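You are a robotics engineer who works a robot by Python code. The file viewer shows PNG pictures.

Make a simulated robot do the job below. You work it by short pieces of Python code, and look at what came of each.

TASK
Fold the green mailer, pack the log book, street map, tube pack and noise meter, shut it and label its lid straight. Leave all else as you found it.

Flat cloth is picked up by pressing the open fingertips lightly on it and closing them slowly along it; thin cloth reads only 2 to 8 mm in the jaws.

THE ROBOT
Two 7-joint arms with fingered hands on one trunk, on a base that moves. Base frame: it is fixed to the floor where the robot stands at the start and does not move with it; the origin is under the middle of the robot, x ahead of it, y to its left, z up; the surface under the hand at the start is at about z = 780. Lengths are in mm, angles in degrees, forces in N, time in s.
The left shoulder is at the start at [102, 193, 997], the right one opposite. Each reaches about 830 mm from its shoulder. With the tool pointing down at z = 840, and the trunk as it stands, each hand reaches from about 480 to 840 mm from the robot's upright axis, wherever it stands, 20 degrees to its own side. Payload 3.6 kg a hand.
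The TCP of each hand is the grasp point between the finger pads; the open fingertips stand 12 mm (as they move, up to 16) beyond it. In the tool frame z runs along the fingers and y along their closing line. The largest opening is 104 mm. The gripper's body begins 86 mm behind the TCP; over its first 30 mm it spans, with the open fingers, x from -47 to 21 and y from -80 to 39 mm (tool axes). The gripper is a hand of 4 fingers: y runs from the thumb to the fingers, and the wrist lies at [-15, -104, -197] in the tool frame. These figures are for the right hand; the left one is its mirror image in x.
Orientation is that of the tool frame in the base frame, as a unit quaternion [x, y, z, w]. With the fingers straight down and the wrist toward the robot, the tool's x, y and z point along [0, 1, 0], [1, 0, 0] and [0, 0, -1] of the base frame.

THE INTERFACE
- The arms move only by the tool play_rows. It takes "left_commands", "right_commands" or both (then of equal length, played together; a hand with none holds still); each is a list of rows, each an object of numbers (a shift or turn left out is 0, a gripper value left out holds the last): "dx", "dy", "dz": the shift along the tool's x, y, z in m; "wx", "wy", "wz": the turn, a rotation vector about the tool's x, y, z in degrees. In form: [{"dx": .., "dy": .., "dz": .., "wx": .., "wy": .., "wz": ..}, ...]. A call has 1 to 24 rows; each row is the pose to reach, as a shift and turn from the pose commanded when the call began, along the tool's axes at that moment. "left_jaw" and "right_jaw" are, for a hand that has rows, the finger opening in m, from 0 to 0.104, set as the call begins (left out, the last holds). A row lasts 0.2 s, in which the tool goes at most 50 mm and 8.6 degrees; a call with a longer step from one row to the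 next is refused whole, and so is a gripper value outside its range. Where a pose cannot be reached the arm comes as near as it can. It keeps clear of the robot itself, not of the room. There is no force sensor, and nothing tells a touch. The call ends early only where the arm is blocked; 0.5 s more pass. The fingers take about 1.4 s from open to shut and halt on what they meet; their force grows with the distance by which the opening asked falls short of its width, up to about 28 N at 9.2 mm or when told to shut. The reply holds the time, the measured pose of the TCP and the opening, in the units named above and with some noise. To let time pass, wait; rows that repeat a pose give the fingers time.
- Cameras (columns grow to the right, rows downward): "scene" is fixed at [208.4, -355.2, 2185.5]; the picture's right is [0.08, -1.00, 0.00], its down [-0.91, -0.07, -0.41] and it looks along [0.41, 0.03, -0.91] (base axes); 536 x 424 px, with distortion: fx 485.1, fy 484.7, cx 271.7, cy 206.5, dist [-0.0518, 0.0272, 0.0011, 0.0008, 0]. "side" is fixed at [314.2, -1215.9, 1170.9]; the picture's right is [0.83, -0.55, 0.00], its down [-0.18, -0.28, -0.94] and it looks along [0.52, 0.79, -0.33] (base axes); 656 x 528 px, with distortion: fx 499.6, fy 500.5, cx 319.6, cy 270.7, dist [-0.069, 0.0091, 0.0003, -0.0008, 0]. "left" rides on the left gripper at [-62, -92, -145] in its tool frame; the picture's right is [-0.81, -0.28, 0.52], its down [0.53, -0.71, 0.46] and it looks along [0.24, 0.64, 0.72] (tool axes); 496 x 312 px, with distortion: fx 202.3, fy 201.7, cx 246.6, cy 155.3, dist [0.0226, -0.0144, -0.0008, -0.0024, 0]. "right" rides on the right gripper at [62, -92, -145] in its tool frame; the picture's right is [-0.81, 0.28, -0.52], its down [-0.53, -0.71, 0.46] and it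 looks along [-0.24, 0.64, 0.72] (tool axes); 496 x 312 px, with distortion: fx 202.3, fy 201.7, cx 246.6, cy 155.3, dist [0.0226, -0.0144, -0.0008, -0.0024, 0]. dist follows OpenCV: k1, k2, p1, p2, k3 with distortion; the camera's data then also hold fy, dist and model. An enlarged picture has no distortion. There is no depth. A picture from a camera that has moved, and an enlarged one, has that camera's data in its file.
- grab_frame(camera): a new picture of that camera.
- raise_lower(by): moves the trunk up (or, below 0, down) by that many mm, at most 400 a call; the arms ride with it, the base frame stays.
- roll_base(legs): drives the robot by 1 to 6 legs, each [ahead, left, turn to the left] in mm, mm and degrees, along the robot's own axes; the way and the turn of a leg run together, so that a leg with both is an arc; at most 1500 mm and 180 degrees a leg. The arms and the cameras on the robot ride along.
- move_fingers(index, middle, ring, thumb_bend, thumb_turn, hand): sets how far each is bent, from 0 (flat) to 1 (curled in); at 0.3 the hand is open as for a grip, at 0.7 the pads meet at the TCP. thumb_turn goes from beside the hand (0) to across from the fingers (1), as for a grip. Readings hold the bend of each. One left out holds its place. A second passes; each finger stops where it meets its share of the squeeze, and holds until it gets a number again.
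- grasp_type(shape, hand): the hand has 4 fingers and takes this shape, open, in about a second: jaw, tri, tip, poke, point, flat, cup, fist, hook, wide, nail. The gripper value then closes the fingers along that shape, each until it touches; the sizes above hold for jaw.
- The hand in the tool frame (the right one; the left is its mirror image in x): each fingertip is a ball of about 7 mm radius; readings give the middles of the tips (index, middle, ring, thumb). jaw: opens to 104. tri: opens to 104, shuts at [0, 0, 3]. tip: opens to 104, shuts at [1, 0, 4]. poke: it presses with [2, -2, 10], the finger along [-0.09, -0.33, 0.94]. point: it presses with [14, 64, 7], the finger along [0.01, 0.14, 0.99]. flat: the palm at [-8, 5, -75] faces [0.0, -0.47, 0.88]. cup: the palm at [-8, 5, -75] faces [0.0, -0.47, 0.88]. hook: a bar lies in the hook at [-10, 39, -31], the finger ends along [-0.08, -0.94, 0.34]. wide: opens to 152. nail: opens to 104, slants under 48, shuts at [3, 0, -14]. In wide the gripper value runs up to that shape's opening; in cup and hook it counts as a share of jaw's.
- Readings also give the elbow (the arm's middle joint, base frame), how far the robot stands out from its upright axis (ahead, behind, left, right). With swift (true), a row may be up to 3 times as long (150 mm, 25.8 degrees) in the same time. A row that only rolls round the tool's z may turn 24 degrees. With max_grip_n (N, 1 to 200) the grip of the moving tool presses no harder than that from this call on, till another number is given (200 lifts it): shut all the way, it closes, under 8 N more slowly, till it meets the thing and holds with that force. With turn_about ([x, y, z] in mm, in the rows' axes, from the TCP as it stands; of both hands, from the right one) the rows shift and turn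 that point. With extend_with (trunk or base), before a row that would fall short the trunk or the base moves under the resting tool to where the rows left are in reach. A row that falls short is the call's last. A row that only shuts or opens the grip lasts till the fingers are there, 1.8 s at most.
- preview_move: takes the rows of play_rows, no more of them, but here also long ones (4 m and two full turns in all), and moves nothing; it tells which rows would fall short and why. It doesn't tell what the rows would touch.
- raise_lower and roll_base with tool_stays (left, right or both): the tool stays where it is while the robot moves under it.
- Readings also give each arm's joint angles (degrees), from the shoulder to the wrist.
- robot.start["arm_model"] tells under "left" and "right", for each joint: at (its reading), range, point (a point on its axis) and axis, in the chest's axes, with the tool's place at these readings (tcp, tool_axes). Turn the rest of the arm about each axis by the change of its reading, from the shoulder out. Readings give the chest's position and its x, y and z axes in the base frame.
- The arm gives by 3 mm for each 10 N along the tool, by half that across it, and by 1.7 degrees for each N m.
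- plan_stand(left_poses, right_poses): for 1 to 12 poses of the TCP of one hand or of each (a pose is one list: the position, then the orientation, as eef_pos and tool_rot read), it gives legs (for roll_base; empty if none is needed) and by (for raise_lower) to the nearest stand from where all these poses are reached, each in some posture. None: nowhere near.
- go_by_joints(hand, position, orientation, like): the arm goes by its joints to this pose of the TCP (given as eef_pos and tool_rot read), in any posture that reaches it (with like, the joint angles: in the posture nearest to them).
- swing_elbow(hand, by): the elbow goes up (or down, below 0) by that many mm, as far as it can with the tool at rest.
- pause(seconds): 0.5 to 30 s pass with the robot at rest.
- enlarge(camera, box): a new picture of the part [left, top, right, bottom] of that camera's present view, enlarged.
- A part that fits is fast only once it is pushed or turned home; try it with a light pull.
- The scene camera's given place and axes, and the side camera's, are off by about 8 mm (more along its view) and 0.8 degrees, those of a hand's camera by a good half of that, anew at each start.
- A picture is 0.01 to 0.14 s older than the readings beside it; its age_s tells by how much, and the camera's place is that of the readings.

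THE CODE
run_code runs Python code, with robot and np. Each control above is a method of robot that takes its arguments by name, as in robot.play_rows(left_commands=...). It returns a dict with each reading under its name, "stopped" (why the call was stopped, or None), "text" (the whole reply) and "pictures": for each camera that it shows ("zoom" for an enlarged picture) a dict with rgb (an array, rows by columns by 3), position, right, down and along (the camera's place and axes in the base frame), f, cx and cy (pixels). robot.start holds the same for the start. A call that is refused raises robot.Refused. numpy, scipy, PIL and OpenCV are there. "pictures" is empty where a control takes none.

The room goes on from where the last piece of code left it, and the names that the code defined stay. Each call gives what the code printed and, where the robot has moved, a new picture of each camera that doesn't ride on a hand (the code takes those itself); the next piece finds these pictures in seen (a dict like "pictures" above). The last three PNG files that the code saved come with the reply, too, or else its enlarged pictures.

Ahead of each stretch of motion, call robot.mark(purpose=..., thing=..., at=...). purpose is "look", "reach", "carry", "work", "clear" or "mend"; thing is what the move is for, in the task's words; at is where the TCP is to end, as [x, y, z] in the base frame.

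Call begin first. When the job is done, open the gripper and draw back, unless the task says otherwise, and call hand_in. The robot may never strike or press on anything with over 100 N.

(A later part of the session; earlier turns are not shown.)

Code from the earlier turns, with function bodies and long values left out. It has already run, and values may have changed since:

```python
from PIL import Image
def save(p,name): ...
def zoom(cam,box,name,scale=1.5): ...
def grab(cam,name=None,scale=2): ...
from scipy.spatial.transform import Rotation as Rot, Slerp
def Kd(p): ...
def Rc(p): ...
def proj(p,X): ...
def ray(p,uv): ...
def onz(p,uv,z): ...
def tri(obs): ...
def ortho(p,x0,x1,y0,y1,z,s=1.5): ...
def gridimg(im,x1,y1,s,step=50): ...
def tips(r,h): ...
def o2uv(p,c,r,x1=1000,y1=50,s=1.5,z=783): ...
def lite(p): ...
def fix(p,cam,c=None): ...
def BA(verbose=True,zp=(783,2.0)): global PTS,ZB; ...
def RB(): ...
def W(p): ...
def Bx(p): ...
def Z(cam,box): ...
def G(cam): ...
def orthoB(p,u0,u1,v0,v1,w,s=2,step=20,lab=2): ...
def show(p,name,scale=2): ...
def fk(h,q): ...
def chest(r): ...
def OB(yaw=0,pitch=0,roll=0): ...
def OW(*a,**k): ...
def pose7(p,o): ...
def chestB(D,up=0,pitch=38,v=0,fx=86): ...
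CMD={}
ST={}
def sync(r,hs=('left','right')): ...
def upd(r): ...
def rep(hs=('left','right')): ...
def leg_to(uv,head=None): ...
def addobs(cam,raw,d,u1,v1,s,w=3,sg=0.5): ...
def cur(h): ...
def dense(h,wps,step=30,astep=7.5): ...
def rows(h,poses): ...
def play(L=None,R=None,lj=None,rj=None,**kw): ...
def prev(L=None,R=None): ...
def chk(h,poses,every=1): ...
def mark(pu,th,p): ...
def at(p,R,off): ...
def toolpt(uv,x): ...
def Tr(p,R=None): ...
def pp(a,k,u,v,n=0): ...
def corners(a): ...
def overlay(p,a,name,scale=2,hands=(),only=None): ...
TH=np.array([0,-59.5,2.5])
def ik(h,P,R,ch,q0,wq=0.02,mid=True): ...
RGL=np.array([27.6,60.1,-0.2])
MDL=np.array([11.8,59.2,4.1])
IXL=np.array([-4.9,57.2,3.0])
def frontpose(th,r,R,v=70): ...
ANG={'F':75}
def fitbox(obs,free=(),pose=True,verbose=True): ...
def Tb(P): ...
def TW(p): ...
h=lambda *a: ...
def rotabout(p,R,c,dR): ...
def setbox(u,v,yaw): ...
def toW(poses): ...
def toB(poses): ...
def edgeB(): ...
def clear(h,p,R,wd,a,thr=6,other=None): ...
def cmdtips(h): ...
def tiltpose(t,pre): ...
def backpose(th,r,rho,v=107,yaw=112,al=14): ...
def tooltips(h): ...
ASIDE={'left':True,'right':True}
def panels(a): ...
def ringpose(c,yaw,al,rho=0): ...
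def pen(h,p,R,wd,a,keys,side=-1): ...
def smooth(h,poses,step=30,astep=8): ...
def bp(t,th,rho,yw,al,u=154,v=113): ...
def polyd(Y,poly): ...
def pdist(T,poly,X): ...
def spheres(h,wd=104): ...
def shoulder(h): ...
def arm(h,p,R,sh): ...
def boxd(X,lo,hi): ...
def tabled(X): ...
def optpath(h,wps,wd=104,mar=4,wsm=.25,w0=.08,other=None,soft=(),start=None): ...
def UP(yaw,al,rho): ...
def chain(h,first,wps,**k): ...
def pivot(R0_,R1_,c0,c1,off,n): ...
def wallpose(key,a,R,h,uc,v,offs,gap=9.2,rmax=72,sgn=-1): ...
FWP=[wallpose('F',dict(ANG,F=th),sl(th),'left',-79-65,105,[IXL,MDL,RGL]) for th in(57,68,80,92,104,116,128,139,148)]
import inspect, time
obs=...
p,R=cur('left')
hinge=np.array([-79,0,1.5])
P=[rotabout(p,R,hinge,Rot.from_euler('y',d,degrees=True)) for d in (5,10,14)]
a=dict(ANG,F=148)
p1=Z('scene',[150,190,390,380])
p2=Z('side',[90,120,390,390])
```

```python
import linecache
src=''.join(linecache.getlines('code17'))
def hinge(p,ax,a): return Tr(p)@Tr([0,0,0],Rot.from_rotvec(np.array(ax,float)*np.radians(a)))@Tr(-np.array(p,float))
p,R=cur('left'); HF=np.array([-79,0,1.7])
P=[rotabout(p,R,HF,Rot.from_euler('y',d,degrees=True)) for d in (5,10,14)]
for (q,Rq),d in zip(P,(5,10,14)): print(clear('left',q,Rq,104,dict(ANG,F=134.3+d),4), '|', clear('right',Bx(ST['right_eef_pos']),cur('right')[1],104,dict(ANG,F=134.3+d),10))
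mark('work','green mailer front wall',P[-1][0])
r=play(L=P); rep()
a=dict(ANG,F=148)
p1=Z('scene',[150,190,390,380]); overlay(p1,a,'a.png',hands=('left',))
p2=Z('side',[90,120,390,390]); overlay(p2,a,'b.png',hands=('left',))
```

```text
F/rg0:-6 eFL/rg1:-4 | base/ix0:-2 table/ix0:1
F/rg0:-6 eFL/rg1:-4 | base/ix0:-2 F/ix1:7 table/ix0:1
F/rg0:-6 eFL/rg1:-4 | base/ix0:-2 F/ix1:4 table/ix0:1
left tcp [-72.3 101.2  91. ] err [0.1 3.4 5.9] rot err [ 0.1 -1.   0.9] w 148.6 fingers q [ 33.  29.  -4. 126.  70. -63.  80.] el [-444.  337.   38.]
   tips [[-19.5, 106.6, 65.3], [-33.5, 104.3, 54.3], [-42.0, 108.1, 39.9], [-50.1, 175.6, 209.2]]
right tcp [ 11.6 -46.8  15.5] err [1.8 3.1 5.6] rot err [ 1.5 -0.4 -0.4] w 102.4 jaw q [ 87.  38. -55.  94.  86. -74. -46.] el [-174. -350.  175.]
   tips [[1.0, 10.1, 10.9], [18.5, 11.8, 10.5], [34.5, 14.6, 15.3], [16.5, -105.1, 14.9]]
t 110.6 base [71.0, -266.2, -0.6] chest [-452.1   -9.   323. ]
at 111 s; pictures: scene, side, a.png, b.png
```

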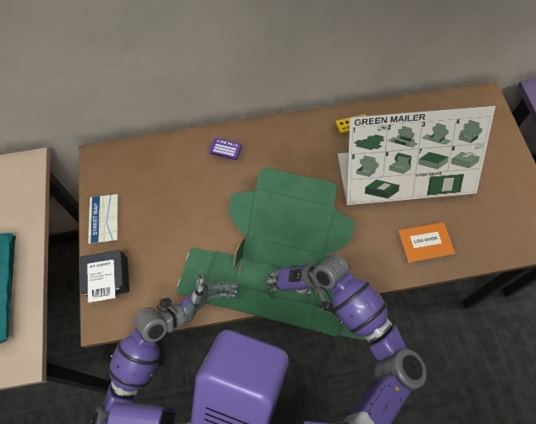

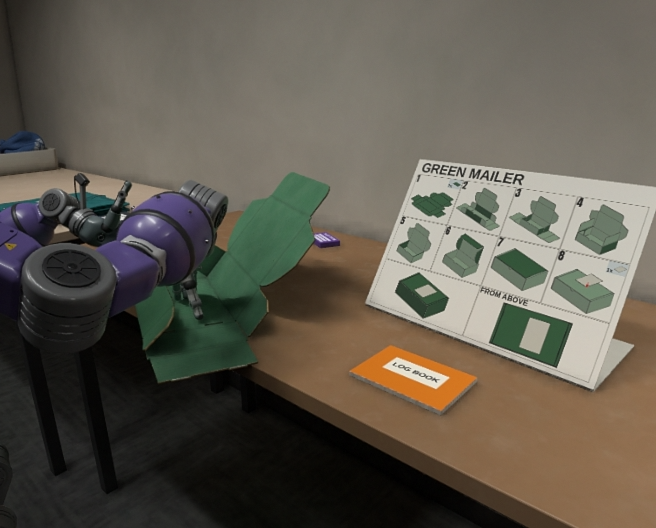

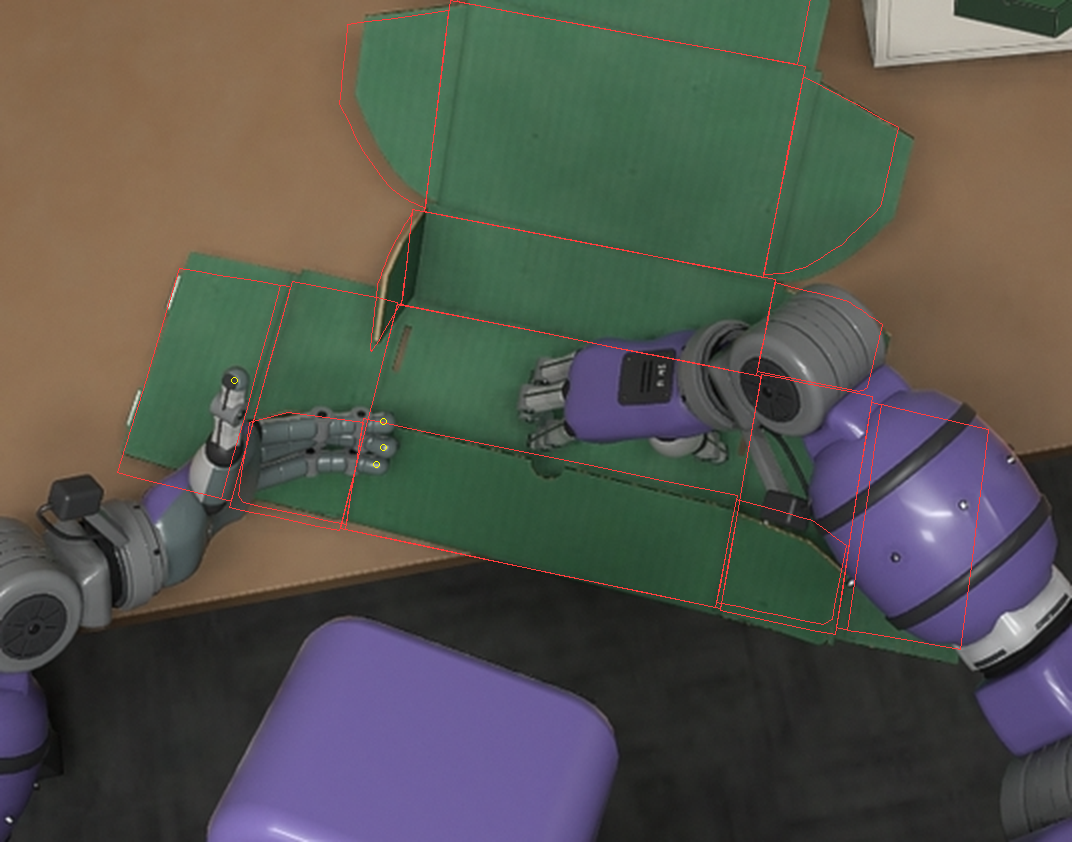

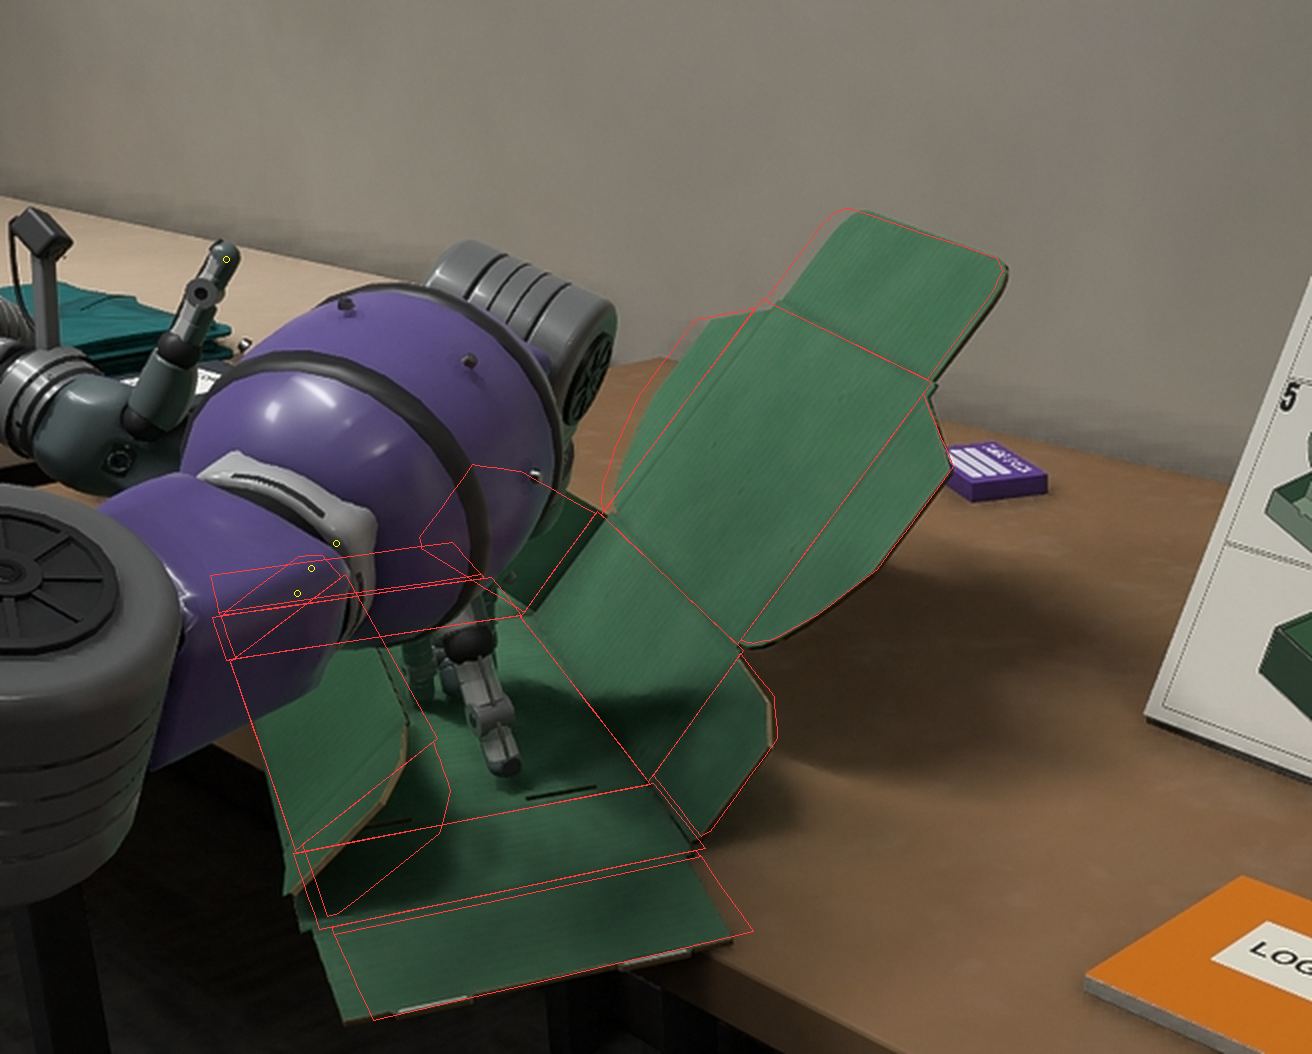

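```python
obs=[(p1,h(190,253),'iL',73.3,280.6),(p1,h(124,453),'iL',-73.3,280.6),(p1,h(304,270),'oL',80.5,201.5),(p1,h(914,138),'dR',279,-180),(p1,h(365,15),'dL',279,180),(p1,h(832,643),'oR',-80.5,-201.5),
(p2,h(732,940),'iR',73.3,-280.6),(p2,h(343,1021),'iR',-73.3,-280.6),(p2,h(385,802),'eFR',-137,-197.4,0),(p2,h(402,762),'eFR',-149,-173,0),(p2,h(407,722),'F',-155,-123.3,0),(p2,h(952,468),'dR',279,-180),(p2,h(708,320),'dL',279,180),(p1,h(548,462),'F',-155,0,0)]
fitbox(obs,['F','B','oR','eFR'])
overlay(p1,ANG,'a.png',hands=('left',)); overlay(p2,ANG,'b.png',hands=('left',)); rep()
```

```text
box in table frame [-38.1 -40.5   0. ] yaw -24.37 {'F': 137.4, 'tilt': 0.0, 'B': 49.7, 'lid': -0.8, 'oL': 0.0, 'eBL': 86.4, 'rx': 0.0, 'ry': 0.0, 'dz': 0.0, 'eBR': 0.0, 'oR': 0.8, 'eFR': -9.3} res mm [ 0.6 -0.4 -1.3  0.4 -0.8 -0.7 -0.8  1.2  0.3  1.6  0.4  0.3  1.1 -0.4  1.3  0.2 -0.8  0.5  0.2  0.6  1.  -0.8 -1.4  1.2  1.9 -0.   0.1  0.6]
left tcp [-78.  100.3  91. ] err [-0.1  3.4  5.9] rot err [ 0.2 -1.   0.9] w 148.6 fingers q [ 33.  29.  -4. 126.  70. -63.  80.] el [-459.  321.   38.]
   tips [[-25.4, 107.6, 65.3], [-39.4, 104.8, 54.3], [-48.0, 108.3, 39.9], [-58.8, 175.5, 209.2]]
right tcp [ 11.6 -44.3  15.5] err [1.6 3.1 5.6] rot err [ 1.5 -0.4 -0.4] w 102.4 jaw q [ 87.  38. -55.  94.  86. -74. -46.] el [-162. -355.  174.]
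   tips [[-1.1, 12.0, 10.9], [16.2, 14.4, 10.5], [32.1, 17.9, 15.3], [18.8, -102.4, 14.9]]
t 110.6 base [71.0, -266.2, -0.6] chest [-453.2  -24.7  323. ]
at 111 s; pictures: a.png, b.png
```

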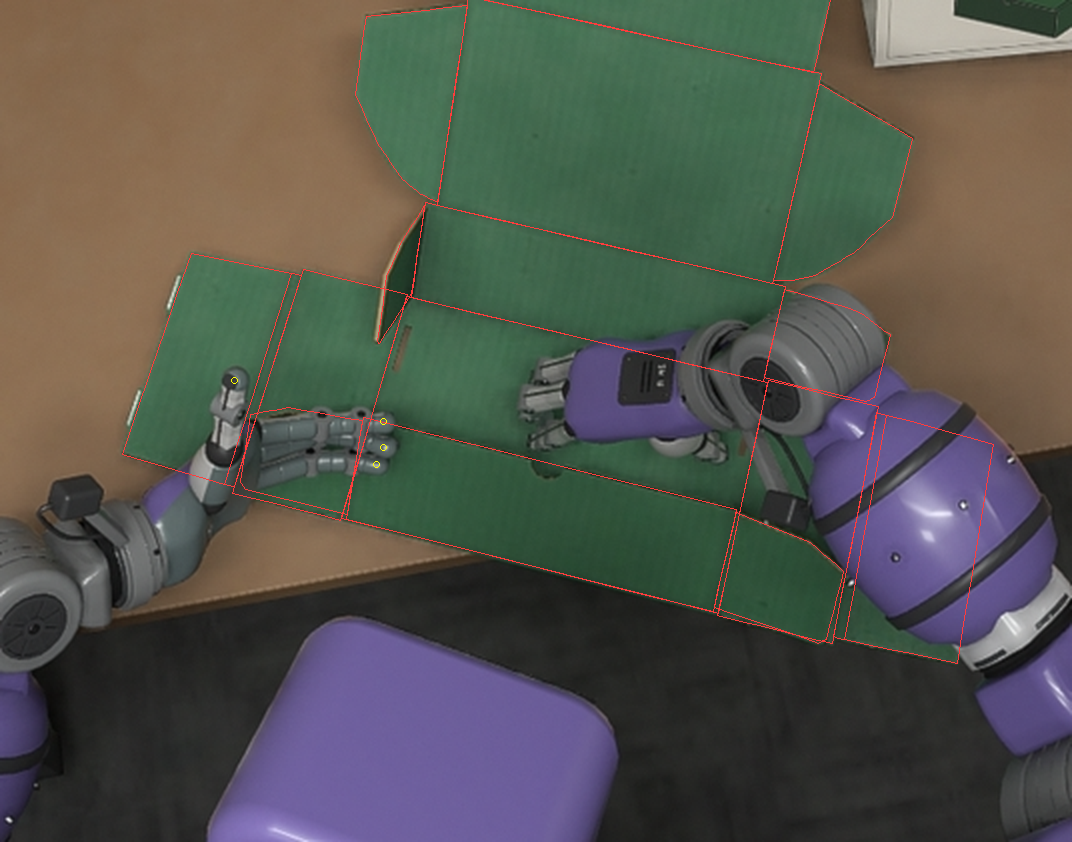

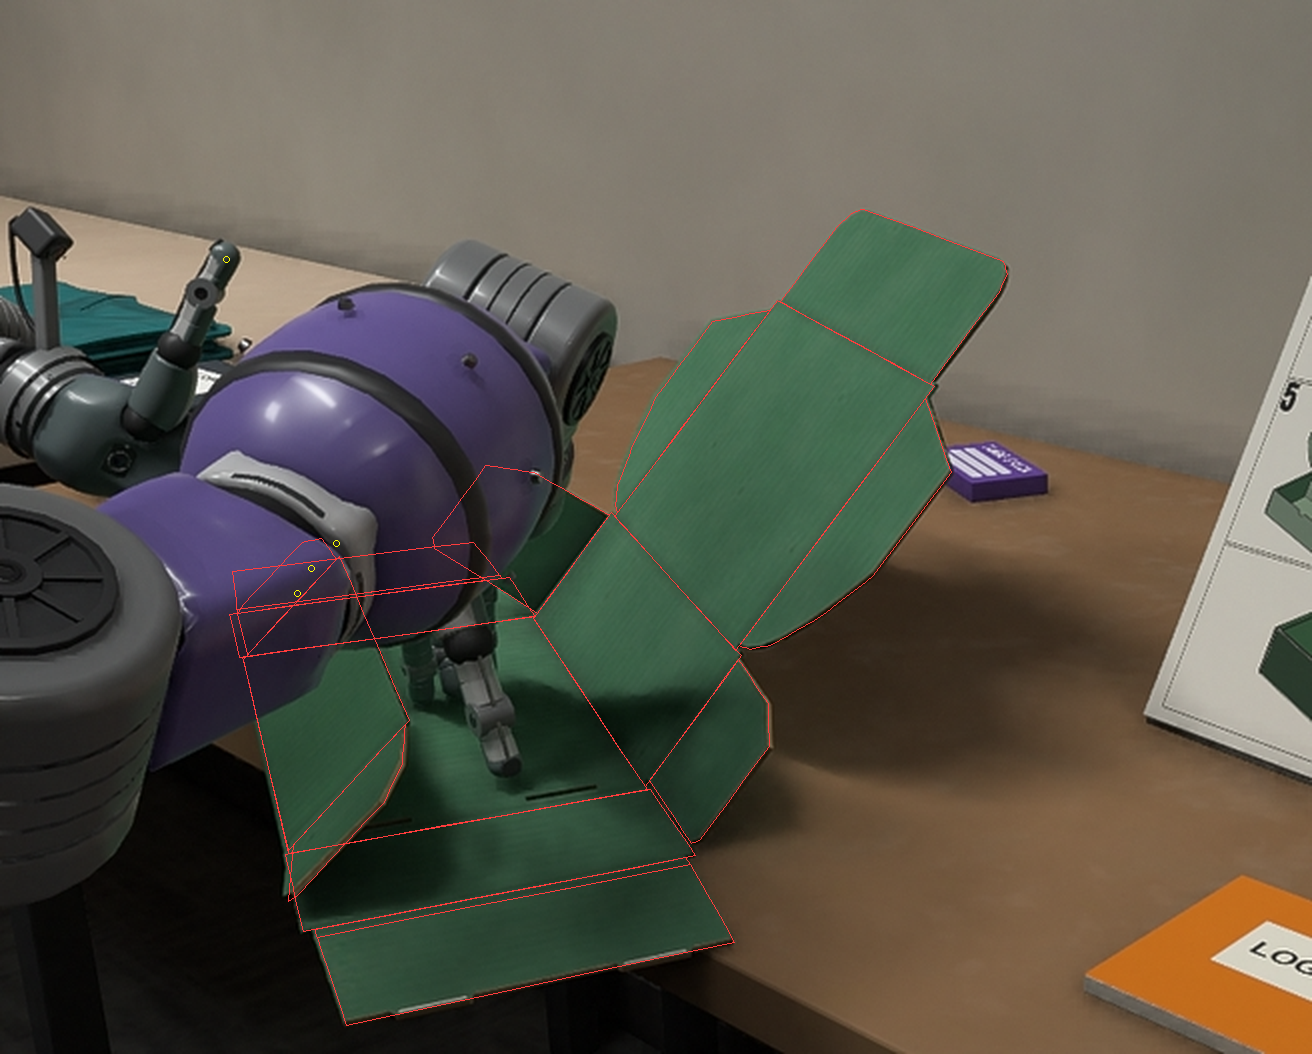

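```python
oth=('right',Bx(ST['right_eef_pos']),cur('right')[1],104)
def earplan(F,phs,start=None):
    wps=[]
    for ph,yw in phs:
        a=dict(ANG,F=F-(4 if ph>110 else 0),eFL=ph,eFR=0); wps.append(dict(a=a,c=pp(a,'eFL',-79-48,123.3+52,-9.3),off=MDL,R=Rot.from_rotvec([np.radians(10),0,0])*UP(yw,0,92),touch=['eFL']))
    return optpath('left',wps,other=oth,w0=.15,start=start)
EF=earplan(81,[(0,100),(25,100),(50,98),(75,94),(100,90),(120,85),(135,81),(146,78)])
chk('left',EF,2)
```

```text
0 [-155.  175.   58.] z [ 0.1 -1.  -0.1] y [1.  0.1 0. ] wr [-270.  367.   63.] D 374 q6 44 disp 150 eFL/ix0:-1
1 [-133.  175.   62.] z [ 0.  -1.  -0.1] y [1. 0. 0.] wr [-242.  370.   71.] D 385 q6 46 disp 125 eFL/ix0:-2
2 [-112.  166.   66.] z [ 0.  -1.  -0.1] y [1. 0. 0.] wr [-218.  363.   72.] D 396 q6 45 disp 105 eFL/ix0:-2
3 [-99. 149.  67.] z [ 0.  -1.  -0.1] y [1. 0. 0.] wr [-203.  346.   72.] D 398 q6 43 disp 95 eFL/ix0:-1
4 [-94. 126.  68.] z [ 0.  -1.  -0.1] y [ 1. -0.  0.] wr [-198.  323.   80.] D 387 q6 39 disp 95 eFL/ix0:-1
5 [-101.  107.   71.] z [ 0.  -1.  -0.2] y [ 1. -0.  0.] wr [-205.  303.   94.] D 366 q6 35 disp 106 eFL/ix0:-1
6 [-107.   94.   69.] z [ 0.  -1.  -0.3] y [ 1. -0.  0.] wr [-211.  289.  103.] D 351 q6 33 disp 114 eFL/ix0:-0
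7 [-113.   86.   68.] z [ 0.  -1.  -0.3] y [ 1. -0.  0.] wr [-218.  280.  107.] D 340 q6 32 disp 122 eFL/ix0:0
0 [-155.  175.   58.] e 0.0 [ 17.  16.  21. 114. 102. -72.  11.] el [-534.  256.   19.] wr [-270.  367.   63.]
2 [-112.  166.   66.] e 0.0 [ 26.  21.  14. 109. 101. -69.  14.] el [-492.  282.   21.] wr [-219.  363.   72.]
4 [-94. 126.  68.] e 0.0 [ 28.  21.   5. 111.  96. -62.  17.] el [-479.  284.   21.] wr [-198.  324.   80.]
6 [-107.   94.   69.] e 0.0 [ 26.  25.   0. 120.  87. -57.  24.] el [-491.  296.   27.] wr [-212.  289.  103.]
7 [-113.   86.   68.] e 0.0 [ 25.  26.  -2. 123.  84. -55.  25.] el [-496.  302.   30.] wr [-218.  280.  107.]
at 111 s; pictures: none, as the robot has not moved
```

```python
nF=panels(dict(ANG,F=81))['F'][0][:3,2]
p,R=cur('left')
first=[rotabout(p,R,HF,Rot.from_euler('y',-d,degrees=True)) for d in (8,16)]
pre=(EF[0][0]-nF*17+[0,0,-4],EF[0][1])
L=chain('left',first,[(q[0]+[-3,0,0],q[1],20) for q in FWP[6:2:-1]]+[(FWP[2][0]+[-6,20,-4],FWP[2][1],25),(pre[0],pre[1],28)])
for q,Rq in L: print(q.round(),(q+Rq.apply(MDL)).round(),clear('left',q,Rq,104,dict(ANG,F=81),4))
mark('reach','green mailer front-left ear',pre[0])
r=play(L=L); rep()
ANG.update(F=81,eFR=0)
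p1=Z('scene',[150,190,390,380]); overlay(p1,ANG,'a.png',hands=('left',))
p2=Z('side',[90,120,390,390]); overlay(p2,ANG,'b.png',hands=('left',))
```

```text
[-90.  97.  84.] [-42. 103.  47.] eFL/palm:-8
[-101.   97.   82.] [-49. 103.  52.] eFL/rg2:-10
[-108.  104.   90.] [-54. 105.  63.] eFL/rg2:-9
[-122.  104.   89.] [-66. 105.  66.] eFL/rg2:-10
[-135.  105.   87.] [-78. 105.  68.] F/rg0:-3 eFL/rg2:-10
[-148.  106.   82.] [-89. 105.  67.] F/md0:-9 eFL/md1:-9
[-157.  116.   76.] [-97. 115.  64.] F/md0:-1 eFL/md1:-2
[-165.  126.   70.] [-105.  125.   60.] 
[-169.  150.   61.] [-109.  150.   51.] 
[-172.  175.   51.] [-112.  175.   41.] 
left tcp [-171.7  174.    49.8] err [ 0.4 -0.9 -1.4] rot err [-0.3 -0.3  0.2] w 148.6 fingers q [ 10.  25.  16. 115. 112. -62.   4.] el [-566.  296.   48.]
   tips [[-113.5, 173.7, 59.5], [-112.2, 174.6, 41.0], [-112.7, 180.9, 24.2], [-215.9, 243.3, 165.0]]
right tcp [ 11.9 -46.4  15.6] err [1.9 1.  5.7] rot err [ 1.4 -0.2 -0.3] w 102.3 jaw q [ 87.  39. -55.  94.  86. -74. -46.] el [-162. -355.  174.]
   tips [[-1.0, 9.9, 10.9], [16.2, 13.1, 10.9], [32.3, 15.8, 15.2], [19.2, -104.5, 15.1]]
t 113.1 base [71.1, -266.2, -0.7] chest [-451.7  -25.4  323.7]
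at 113 s; pictures: scene, side, a.png, b.png
```

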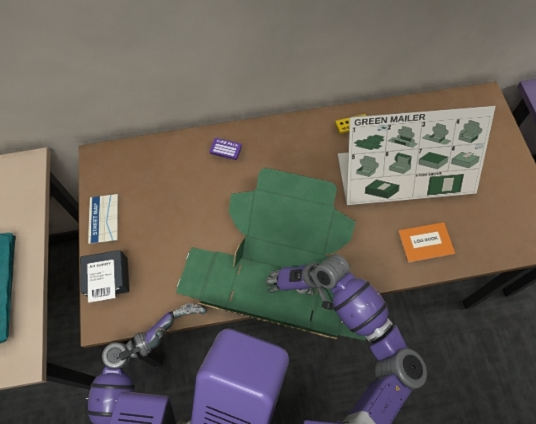

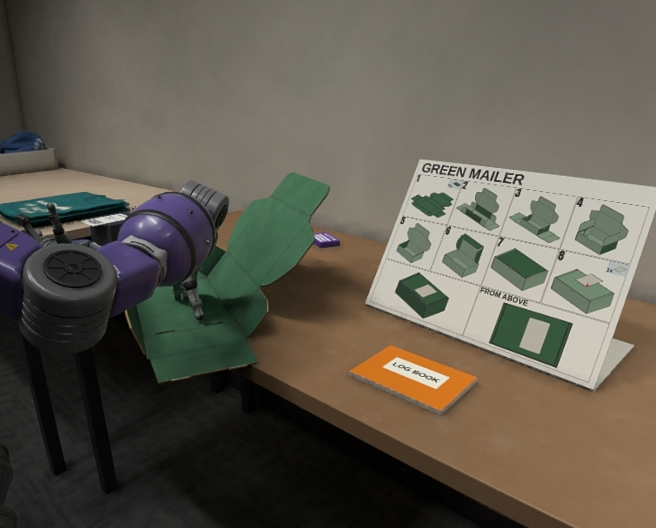

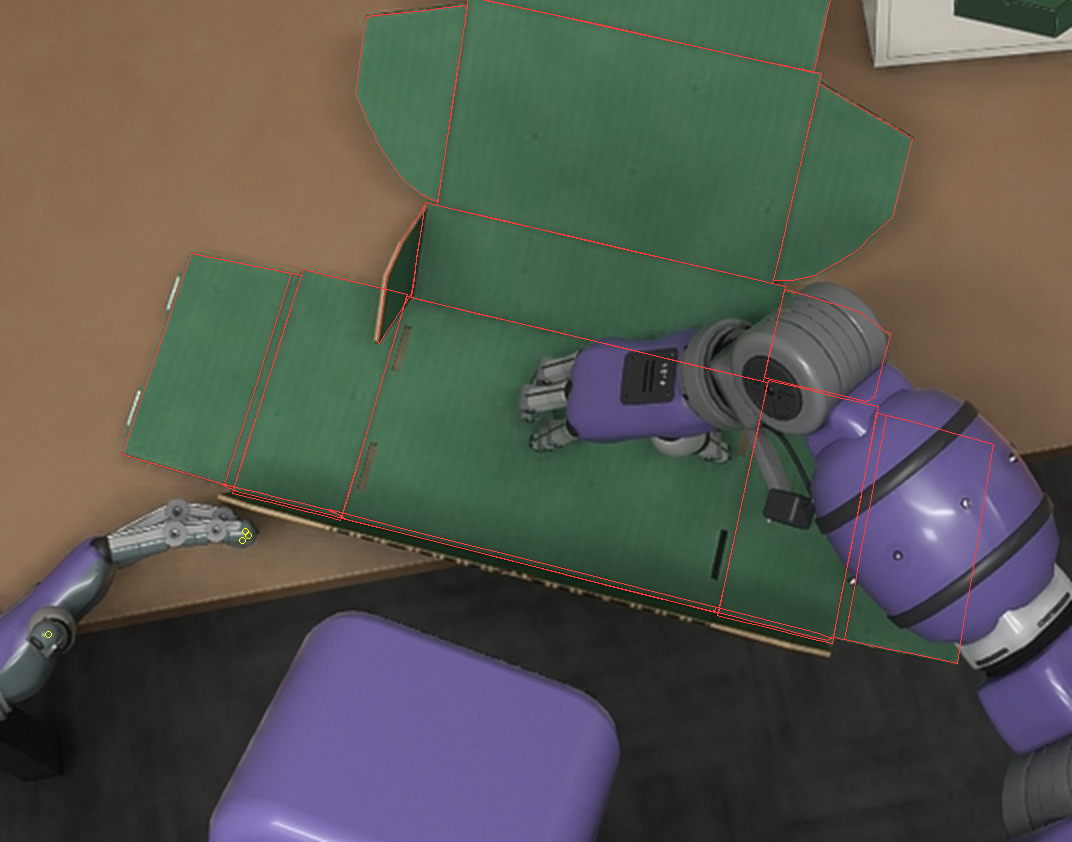

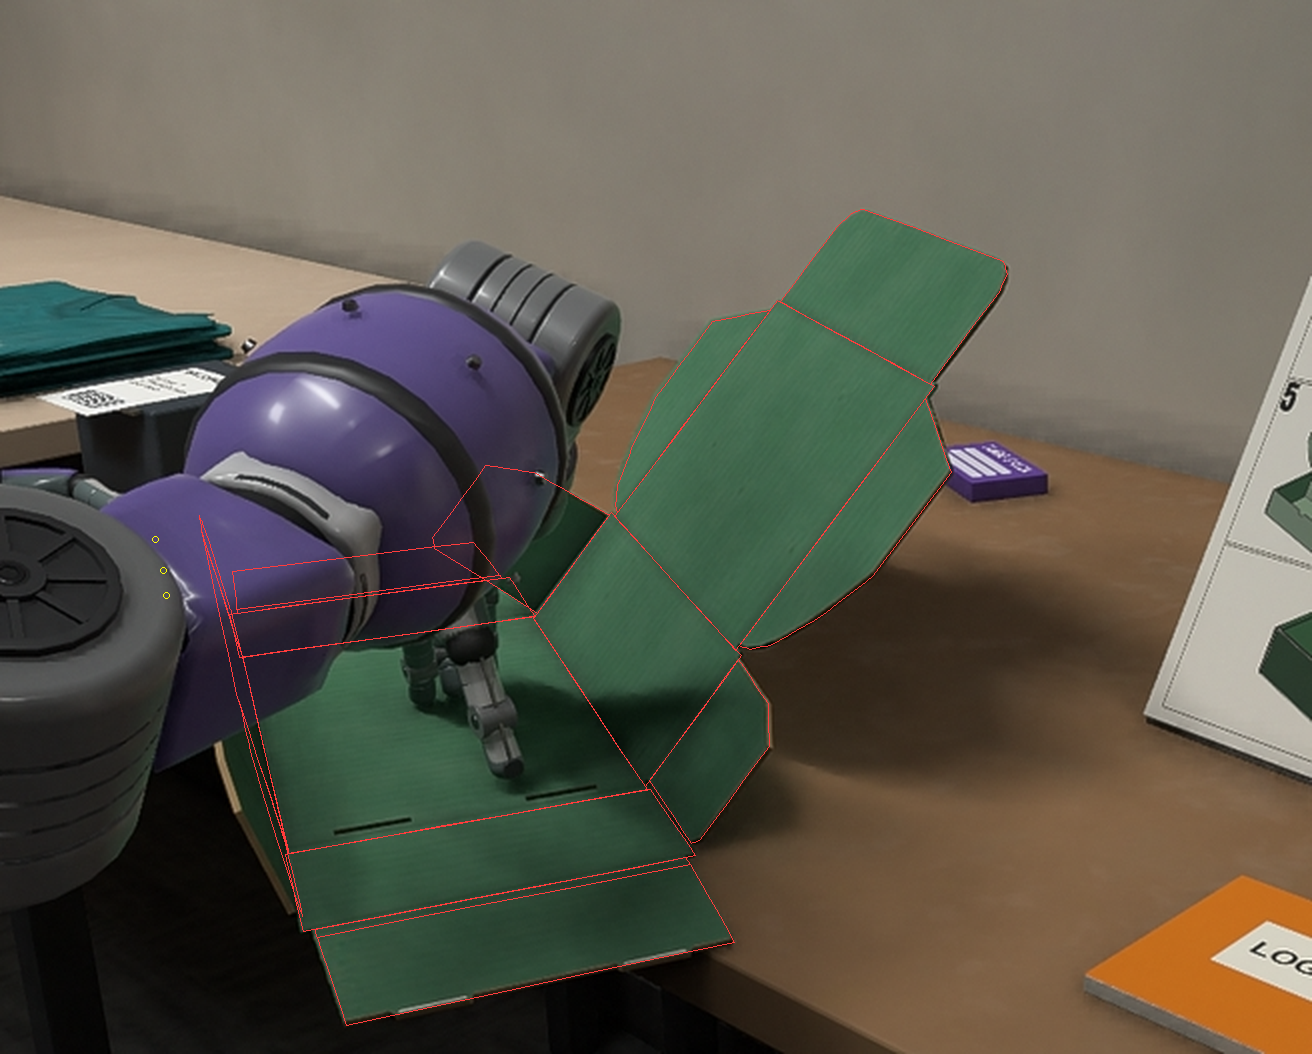

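```python
ANG['eFL']=0
obs=[(p2,h(238,810),'eFR',-137,-197.4,0),(p2,h(291,912),'eFR',-87,-197.4,0),(p1,h(830,655),'eFR',-137,-197.4,0),(p1,h(219,496),'eFL',-137,197.4,0),(p1,h(520,578),'F',-155,0,0)]
fitbox(obs[:4],['F','eFR','eFL'],pose=False)
overlay(p1,ANG,'a.png',only=['F','eFL','eFR']); overlay(p2,ANG,'b.png',only=['F','eFL','eFR'])
```

```text
box in table frame [-38.1 -40.5   0. ] yaw -24.37 {'F': 73.5, 'tilt': 0.0, 'B': 49.7, 'lid': -0.8, 'oL': 0.0, 'eBL': 86.4, 'rx': 0.0, 'ry': 0.0, 'dz': 0.0, 'eBR': 0.0, 'oR': 0.8, 'eFR': -1.9, 'eFL': 0.1} res mm [ 0.4  1.2  0.5  1.5  0.1 -0.2 -0.3 -0.1]
at 113 s; pictures: a.png, b.png
```

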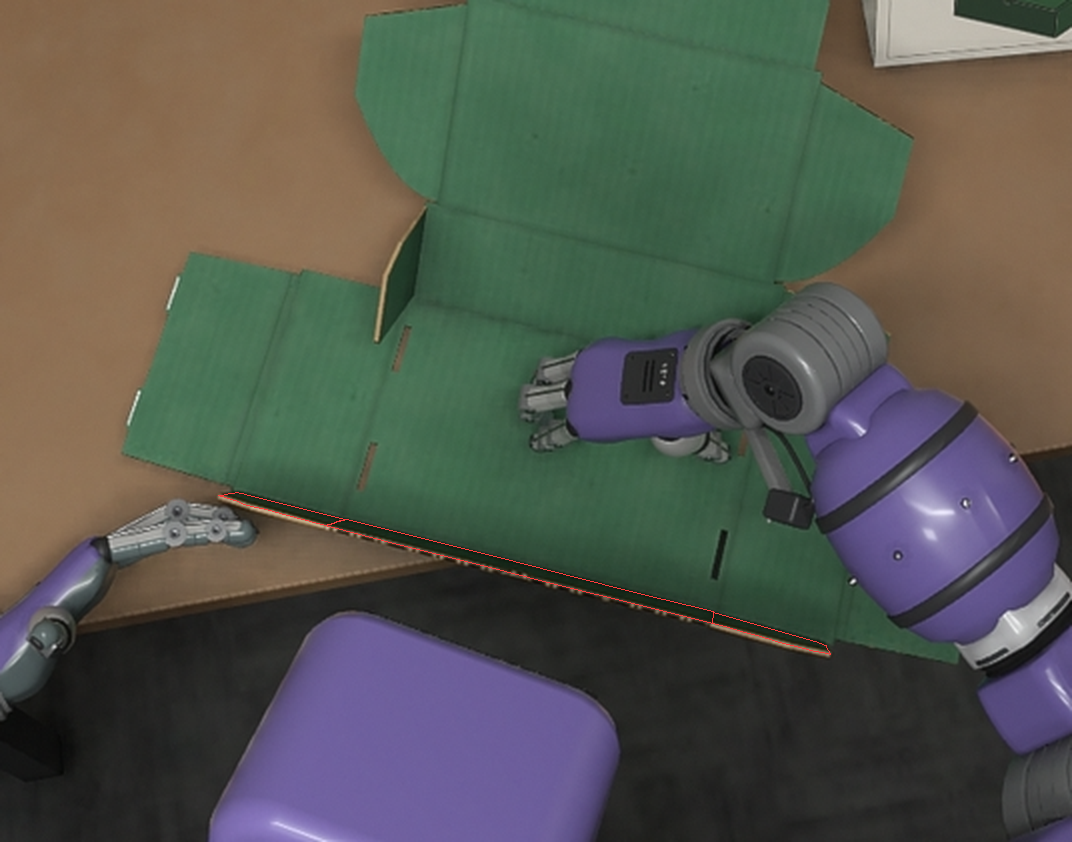

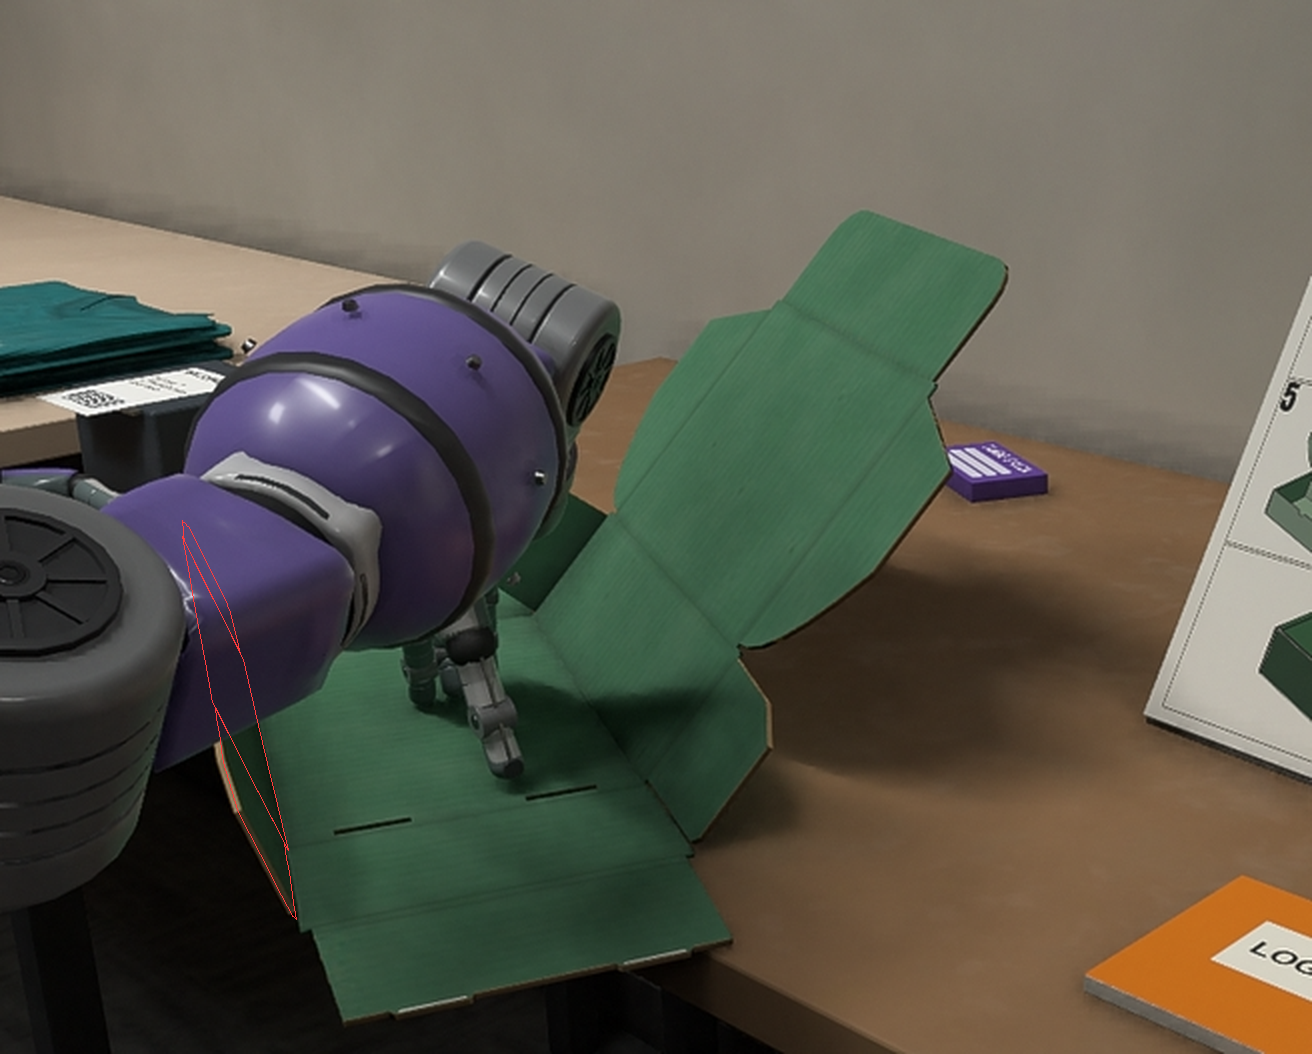

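```python
def earplan(seq,start=None):
    wps=[]
    for ph,yw,F in seq:
        a=dict(ANG,F=F,eFL=ph); wps.append(dict(a=a,c=pp(a,'eFL',-79-44,123.3+52,-9.5),off=MDL,R=Rot.from_rotvec([np.radians(10),0,0])*UP(yw,0,98 if ph<60 else 92),touch=['eFL']))
    return optpath('left',wps,other=oth,w0=.15,start=start)
EF=earplan([(0,100,73.5),(22,100,76),(48,98,76),(75,94,74),(100,90,72),(120,85,70),(135,81,68.5),(146,78,68)],cur('left')[1])
L=smooth('left',EF,16); print(len(L)); chk('left',L,4)
mark('work','green mailer front-left ear',EF[-1][0])
r=play(L=L); rep()
a=dict(ANG,F=68,eFL=146)
p1=Z('scene',[170,240,310,350]); overlay(p1,a,'a.png',hands=('left',),only=['base','F','eFL','iL'])
p3=G('right'); overlay(p3,a,'c.png',hands=('left',),only=['base','F','eFL','iL'])
```

```text
0 [-161.  173.   48.] z [ 0.1 -1.  -0.2] y [1.  0.1 0.1] wr [-279.  363.   57.] D 371 q6 42 disp 158 eFL/ix0:-2
1 [-139.  175.   55.] z [ 0.  -1.  -0.2] y [1.  0.  0.1] wr [-251.  368.   70.] D 380 q6 45 disp 133 eFL/ix0:-3
2 [-118.  167.   61.] z [ 0.  -1.  -0.2] y [ 1.  -0.   0.1] wr [-223.  364.   72.] D 393 q6 46 disp 109 eFL/ix0:-3
3 [-105.  149.   66.] z [ 0.  -1.  -0.1] y [ 1.  -0.   0.1] wr [-208.  347.   72.] D 394 q6 43 disp 99 eFL/ix0:-2
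4 [-102.  126.   70.] z [ 0.  -1.  -0.2] y [ 1. -0.  0.] wr [-205.  324.   83.] D 379 q6 39 disp 102 eFL/ix0:-1
5 [-107.  107.   70.] z [ 0.  -1.  -0.2] y [ 1. -0.  0.] wr [-211.  303.   96.] D 360 q6 35 disp 111 eFL/ix0:0
6 [-114.   94.   69.] z [ 0.  -1.  -0.3] y [ 1. -0.  0.] wr [-218.  289.  104.] D 344 q6 33 disp 121 eFL/md0:1
7 [-121.   86.   67.] z [ 0.  -1.  -0.3] y [ 1. -0.  0.] wr [-225.  279.  108.] D 334 q6 32 disp 128 eFL/md0:1
13
0 [-161.  173.   48.] e 0.0 [ 11.  26.  15. 115. 110. -59.   1.] el [-561.  298.   45.] wr [-279.  363.   57.]
4 [-118.  167.   61.] e 0.0 [ 22.  32.   6. 110. 111. -58.   6.] el [-510.  331.   49.] wr [-223.  364.   72.]
8 [-102.  126.   70.] e 0.0 [ 26.  33.  -2. 113. 105. -50.  13.] el [-493.  335.   50.] wr [-206.  324.   83.]
12 [-121.   86.   67.] e 0.0 [ 24.  37.  -8. 124.  89. -43.  25.] el [-503.  349.   60.] wr [-226.  280.  108.]
left tcp [-118.9   86.6   64. ] err [ 1.9  0.3 -2.7] rot err [-0.1 -0.4 -0.1] w 149.1 fingers q [ 23.  29.  -2. 123.  86. -52.  23.] el [-504.  310.   37.]
   tips [[-60.0, 81.0, 71.1], [-58.5, 85.7, 54.2], [-59.4, 94.9, 39.9], [-159.9, 135.2, 190.3]]
right tcp [ 11.9 -46.9  15.9] err [1.9 0.5 6. ] rot err [ 1.4 -0.2 -0.3] w 102.9 jaw q [ 87.  39. -55.  94.  86. -74. -46.] el [-165. -355.  172.]
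   tips [[-1.0, 9.4, 11.2], [15.8, 12.9, 11.0], [32.2, 15.3, 15.5], [19.1, -105.0, 15.4]]
t 116.1 base [71.1, -266.2, -0.7] chest [-451.8  -25.5  323.7]
at 116 s; pictures: scene, side, a.png, c.png
```

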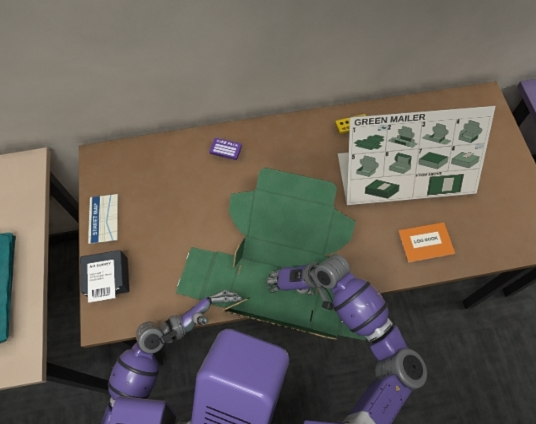

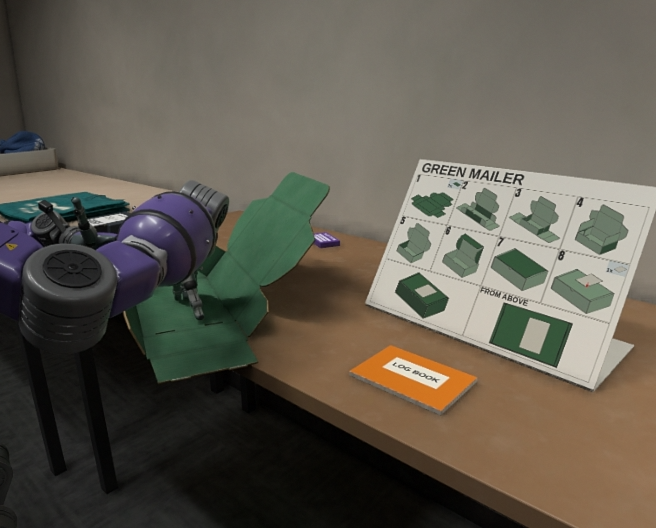

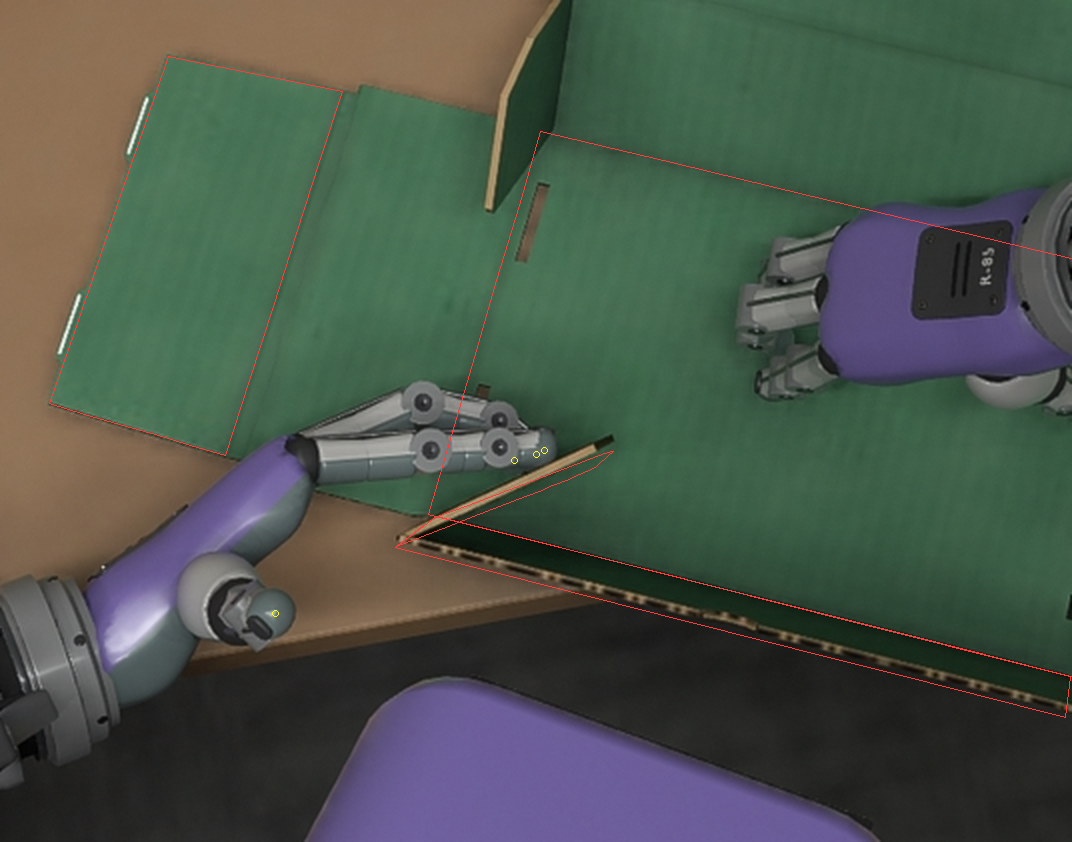

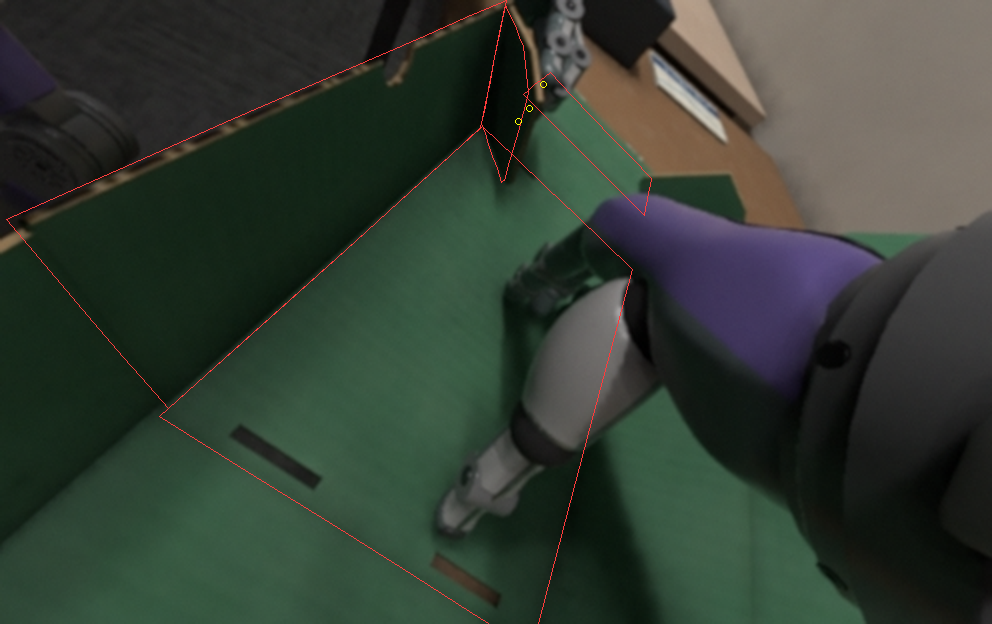

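```python
ANG.update(F=70,eFL=143)
fitbox([(p1,h(400,538),'F',-155,123.3,0),(p1,h(611,438),'eFL',-87,197.4,0),(p1,h(595,447),'eFL',-137,197.4,0),(p1,h(1066,707),'F',-155,-123.3,0),(p3,h(540,99),'eFL',-137,197.4,0)],['F','eFL'],pose=False)
```

```text
box in table frame [-38.1 -40.5   0. ] yaw -24.37 {'F': 70.7, 'tilt': 0.0, 'B': 49.7, 'lid': -0.8, 'oL': 0.0, 'eBL': 86.4, 'rx': 0.0, 'ry': 0.0, 'dz': 0.0, 'eBR': 0.0, 'oR': 0.8, 'eFR': -1.9, 'eFL': 142.6} res mm [-0.9 -0.2 -0.4  0.3 -1.4  0.9  0.5 -0.   0.2  1. ]
at 116 s; pictures: none, as the robot has not moved
```

```python
ANG.update(F=73.5,eFL=86)
RH=OB(-88,-3,2); ch=np.array([3,66,5.0]); pH=at(ch,RH,MDL)
print([ (pH+RH.apply(o)).round(1) for o in (IXL,MDL,RGL,TH)])
def slerp(Ra,Rb): return Slerp([0,1],Rot.concatenate([Ra,Rb]))
def bez(pts,Rs,n):
    """smooth curve through/near points with slerp through Rs (same param)"""
    from scipy.interpolate import CubicSpline
    from scipy.spatial.transform import RotationSpline
    t=np.r_[0,np.cumsum([max(np.linalg.norm(np.array(pts[i+1])-pts[i])/40,np.degrees((Rs[i+1]*Rs[i].inv()).magnitude())/7.5) for i in range(len(pts)-1)])]
    from scipy.interpolate import PchipInterpolator
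    cs=PchipInterpolator(t,np.array(pts,float)); rs=Slerp(t,Rot.concatenate(Rs))
    n=n or int(np.ceil(t[-1])); return [(cs(x),rs(x)) for x in np.linspace(0,t[-1],n+1)[1:]]
def flow(h,wps,n=None,start=None):
    p,R=start or cur(h); P=bez([p]+[w[0] for w in wps],[R]+[w[1] for w in wps],n)
    sv=CMD[h]; CMD[h]=(W(p),RB()*R); o=dense(h,P,step=48,astep=8.4); CMD[h]=sv; return o
REL=smooth('left',[EF[6],EF[5],EF[4],EF[3]],24)
sl_=slerp(EF[3][1],RH)
L=REL+flow('left',[(at([-48,170,112],sl_(.3),MDL),sl_(.3)),(at([-18,120,128],sl_(.68),MDL),sl_(.68)),(at([0,72,85],sl_(.95),MDL),sl_(.95)),(pH+[0,0,22],RH)],start=REL[-1])
sh=shoulder('left'); oth=('right',Bx(ST['right_eef_pos']),cur('right')[1],104)
for q,Rq in L[len(REL)-1:]:
    ASIDE['left']=True; c1=clear('left',q,Rq,104,ANG,8,oth); ASIDE['left']=False; c2=clear('left',q,Rq,104,ANG,8,oth)
    print(q.round(),(q+Rq.apply(MDL)).round(),c1,'|',c2,'|',arm('left',q,Rq,sh)[2].round())
print(clear('left',pH+[0,0,5],RH,104,ANG,8,oth)); print(len(L)); prev(L=L)
```

```text
[array([-13.8,  67.4,   5.6]), array([ 3., 66.,  5.]), array([18.7, 65.4,  9.8]), array([-13. , 184. ,  12.4])]
[-105.  149.   66.] [-45. 146.  57.]  |  | 395.0
[-105.  163.   77.] [-45. 156.  71.]  |  | 403.0
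[-105.  176.   87.] [-45. 165.  85.]  |  | 411.0
[-104.  186.   96.] [-46. 170.  96.]  |  | 419.0
[-104.  192.  103.] [-47. 172. 106.]  |  | 425.0
[-103.  194.  108.] [-48. 170. 113.]  |  | 428.0
[-100.  193.  111.] [-47. 164. 118.]  |  | 432.0
[-93. 190. 115.] [-43. 157. 122.]  |  | 437.0
[-84. 186. 118.] [-37. 148. 125.]  |  | 443.0
[-74. 181. 120.] [-31. 139. 128.]  |  | 448.0
[-64. 175. 121.] [-24. 130. 129.]  |  | 454.0
[-54. 169. 122.] [-18. 121. 128.]  |  | 458.0
[-46. 162. 120.] [-14. 111. 125.]  |  | 460.0
[-37. 152. 115.] [ -9.  98. 118.]  |  | 462.0
[-28. 142. 107.] [ -4.  86. 108.]  |  | 463.0
[-20. 133.  96.] [-1. 76. 93.]  |  | 463.0
[-15. 128.  77.] [ 1. 70. 72.] HAND md0/md2:45 | HAND md0/md2:45 | 463.0
[-11. 124.  34.] [ 3. 66. 27.] HAND md1/md1:36 | HAND md1/md1:36 | 467.0
base/ix0:-1 oL/th0:7 table/ix0:3 HAND md1/md1:35
21
every row is in reach
left fingertips at the last pose, as now bent (base frame): [[581.0, -247.0, 807.0], [598.0, -250.0, 807.0], [614.0, -252.0, 811.0], [488.0, -144.0, 895.0]]
at 116 s; pictures: scene, side
```

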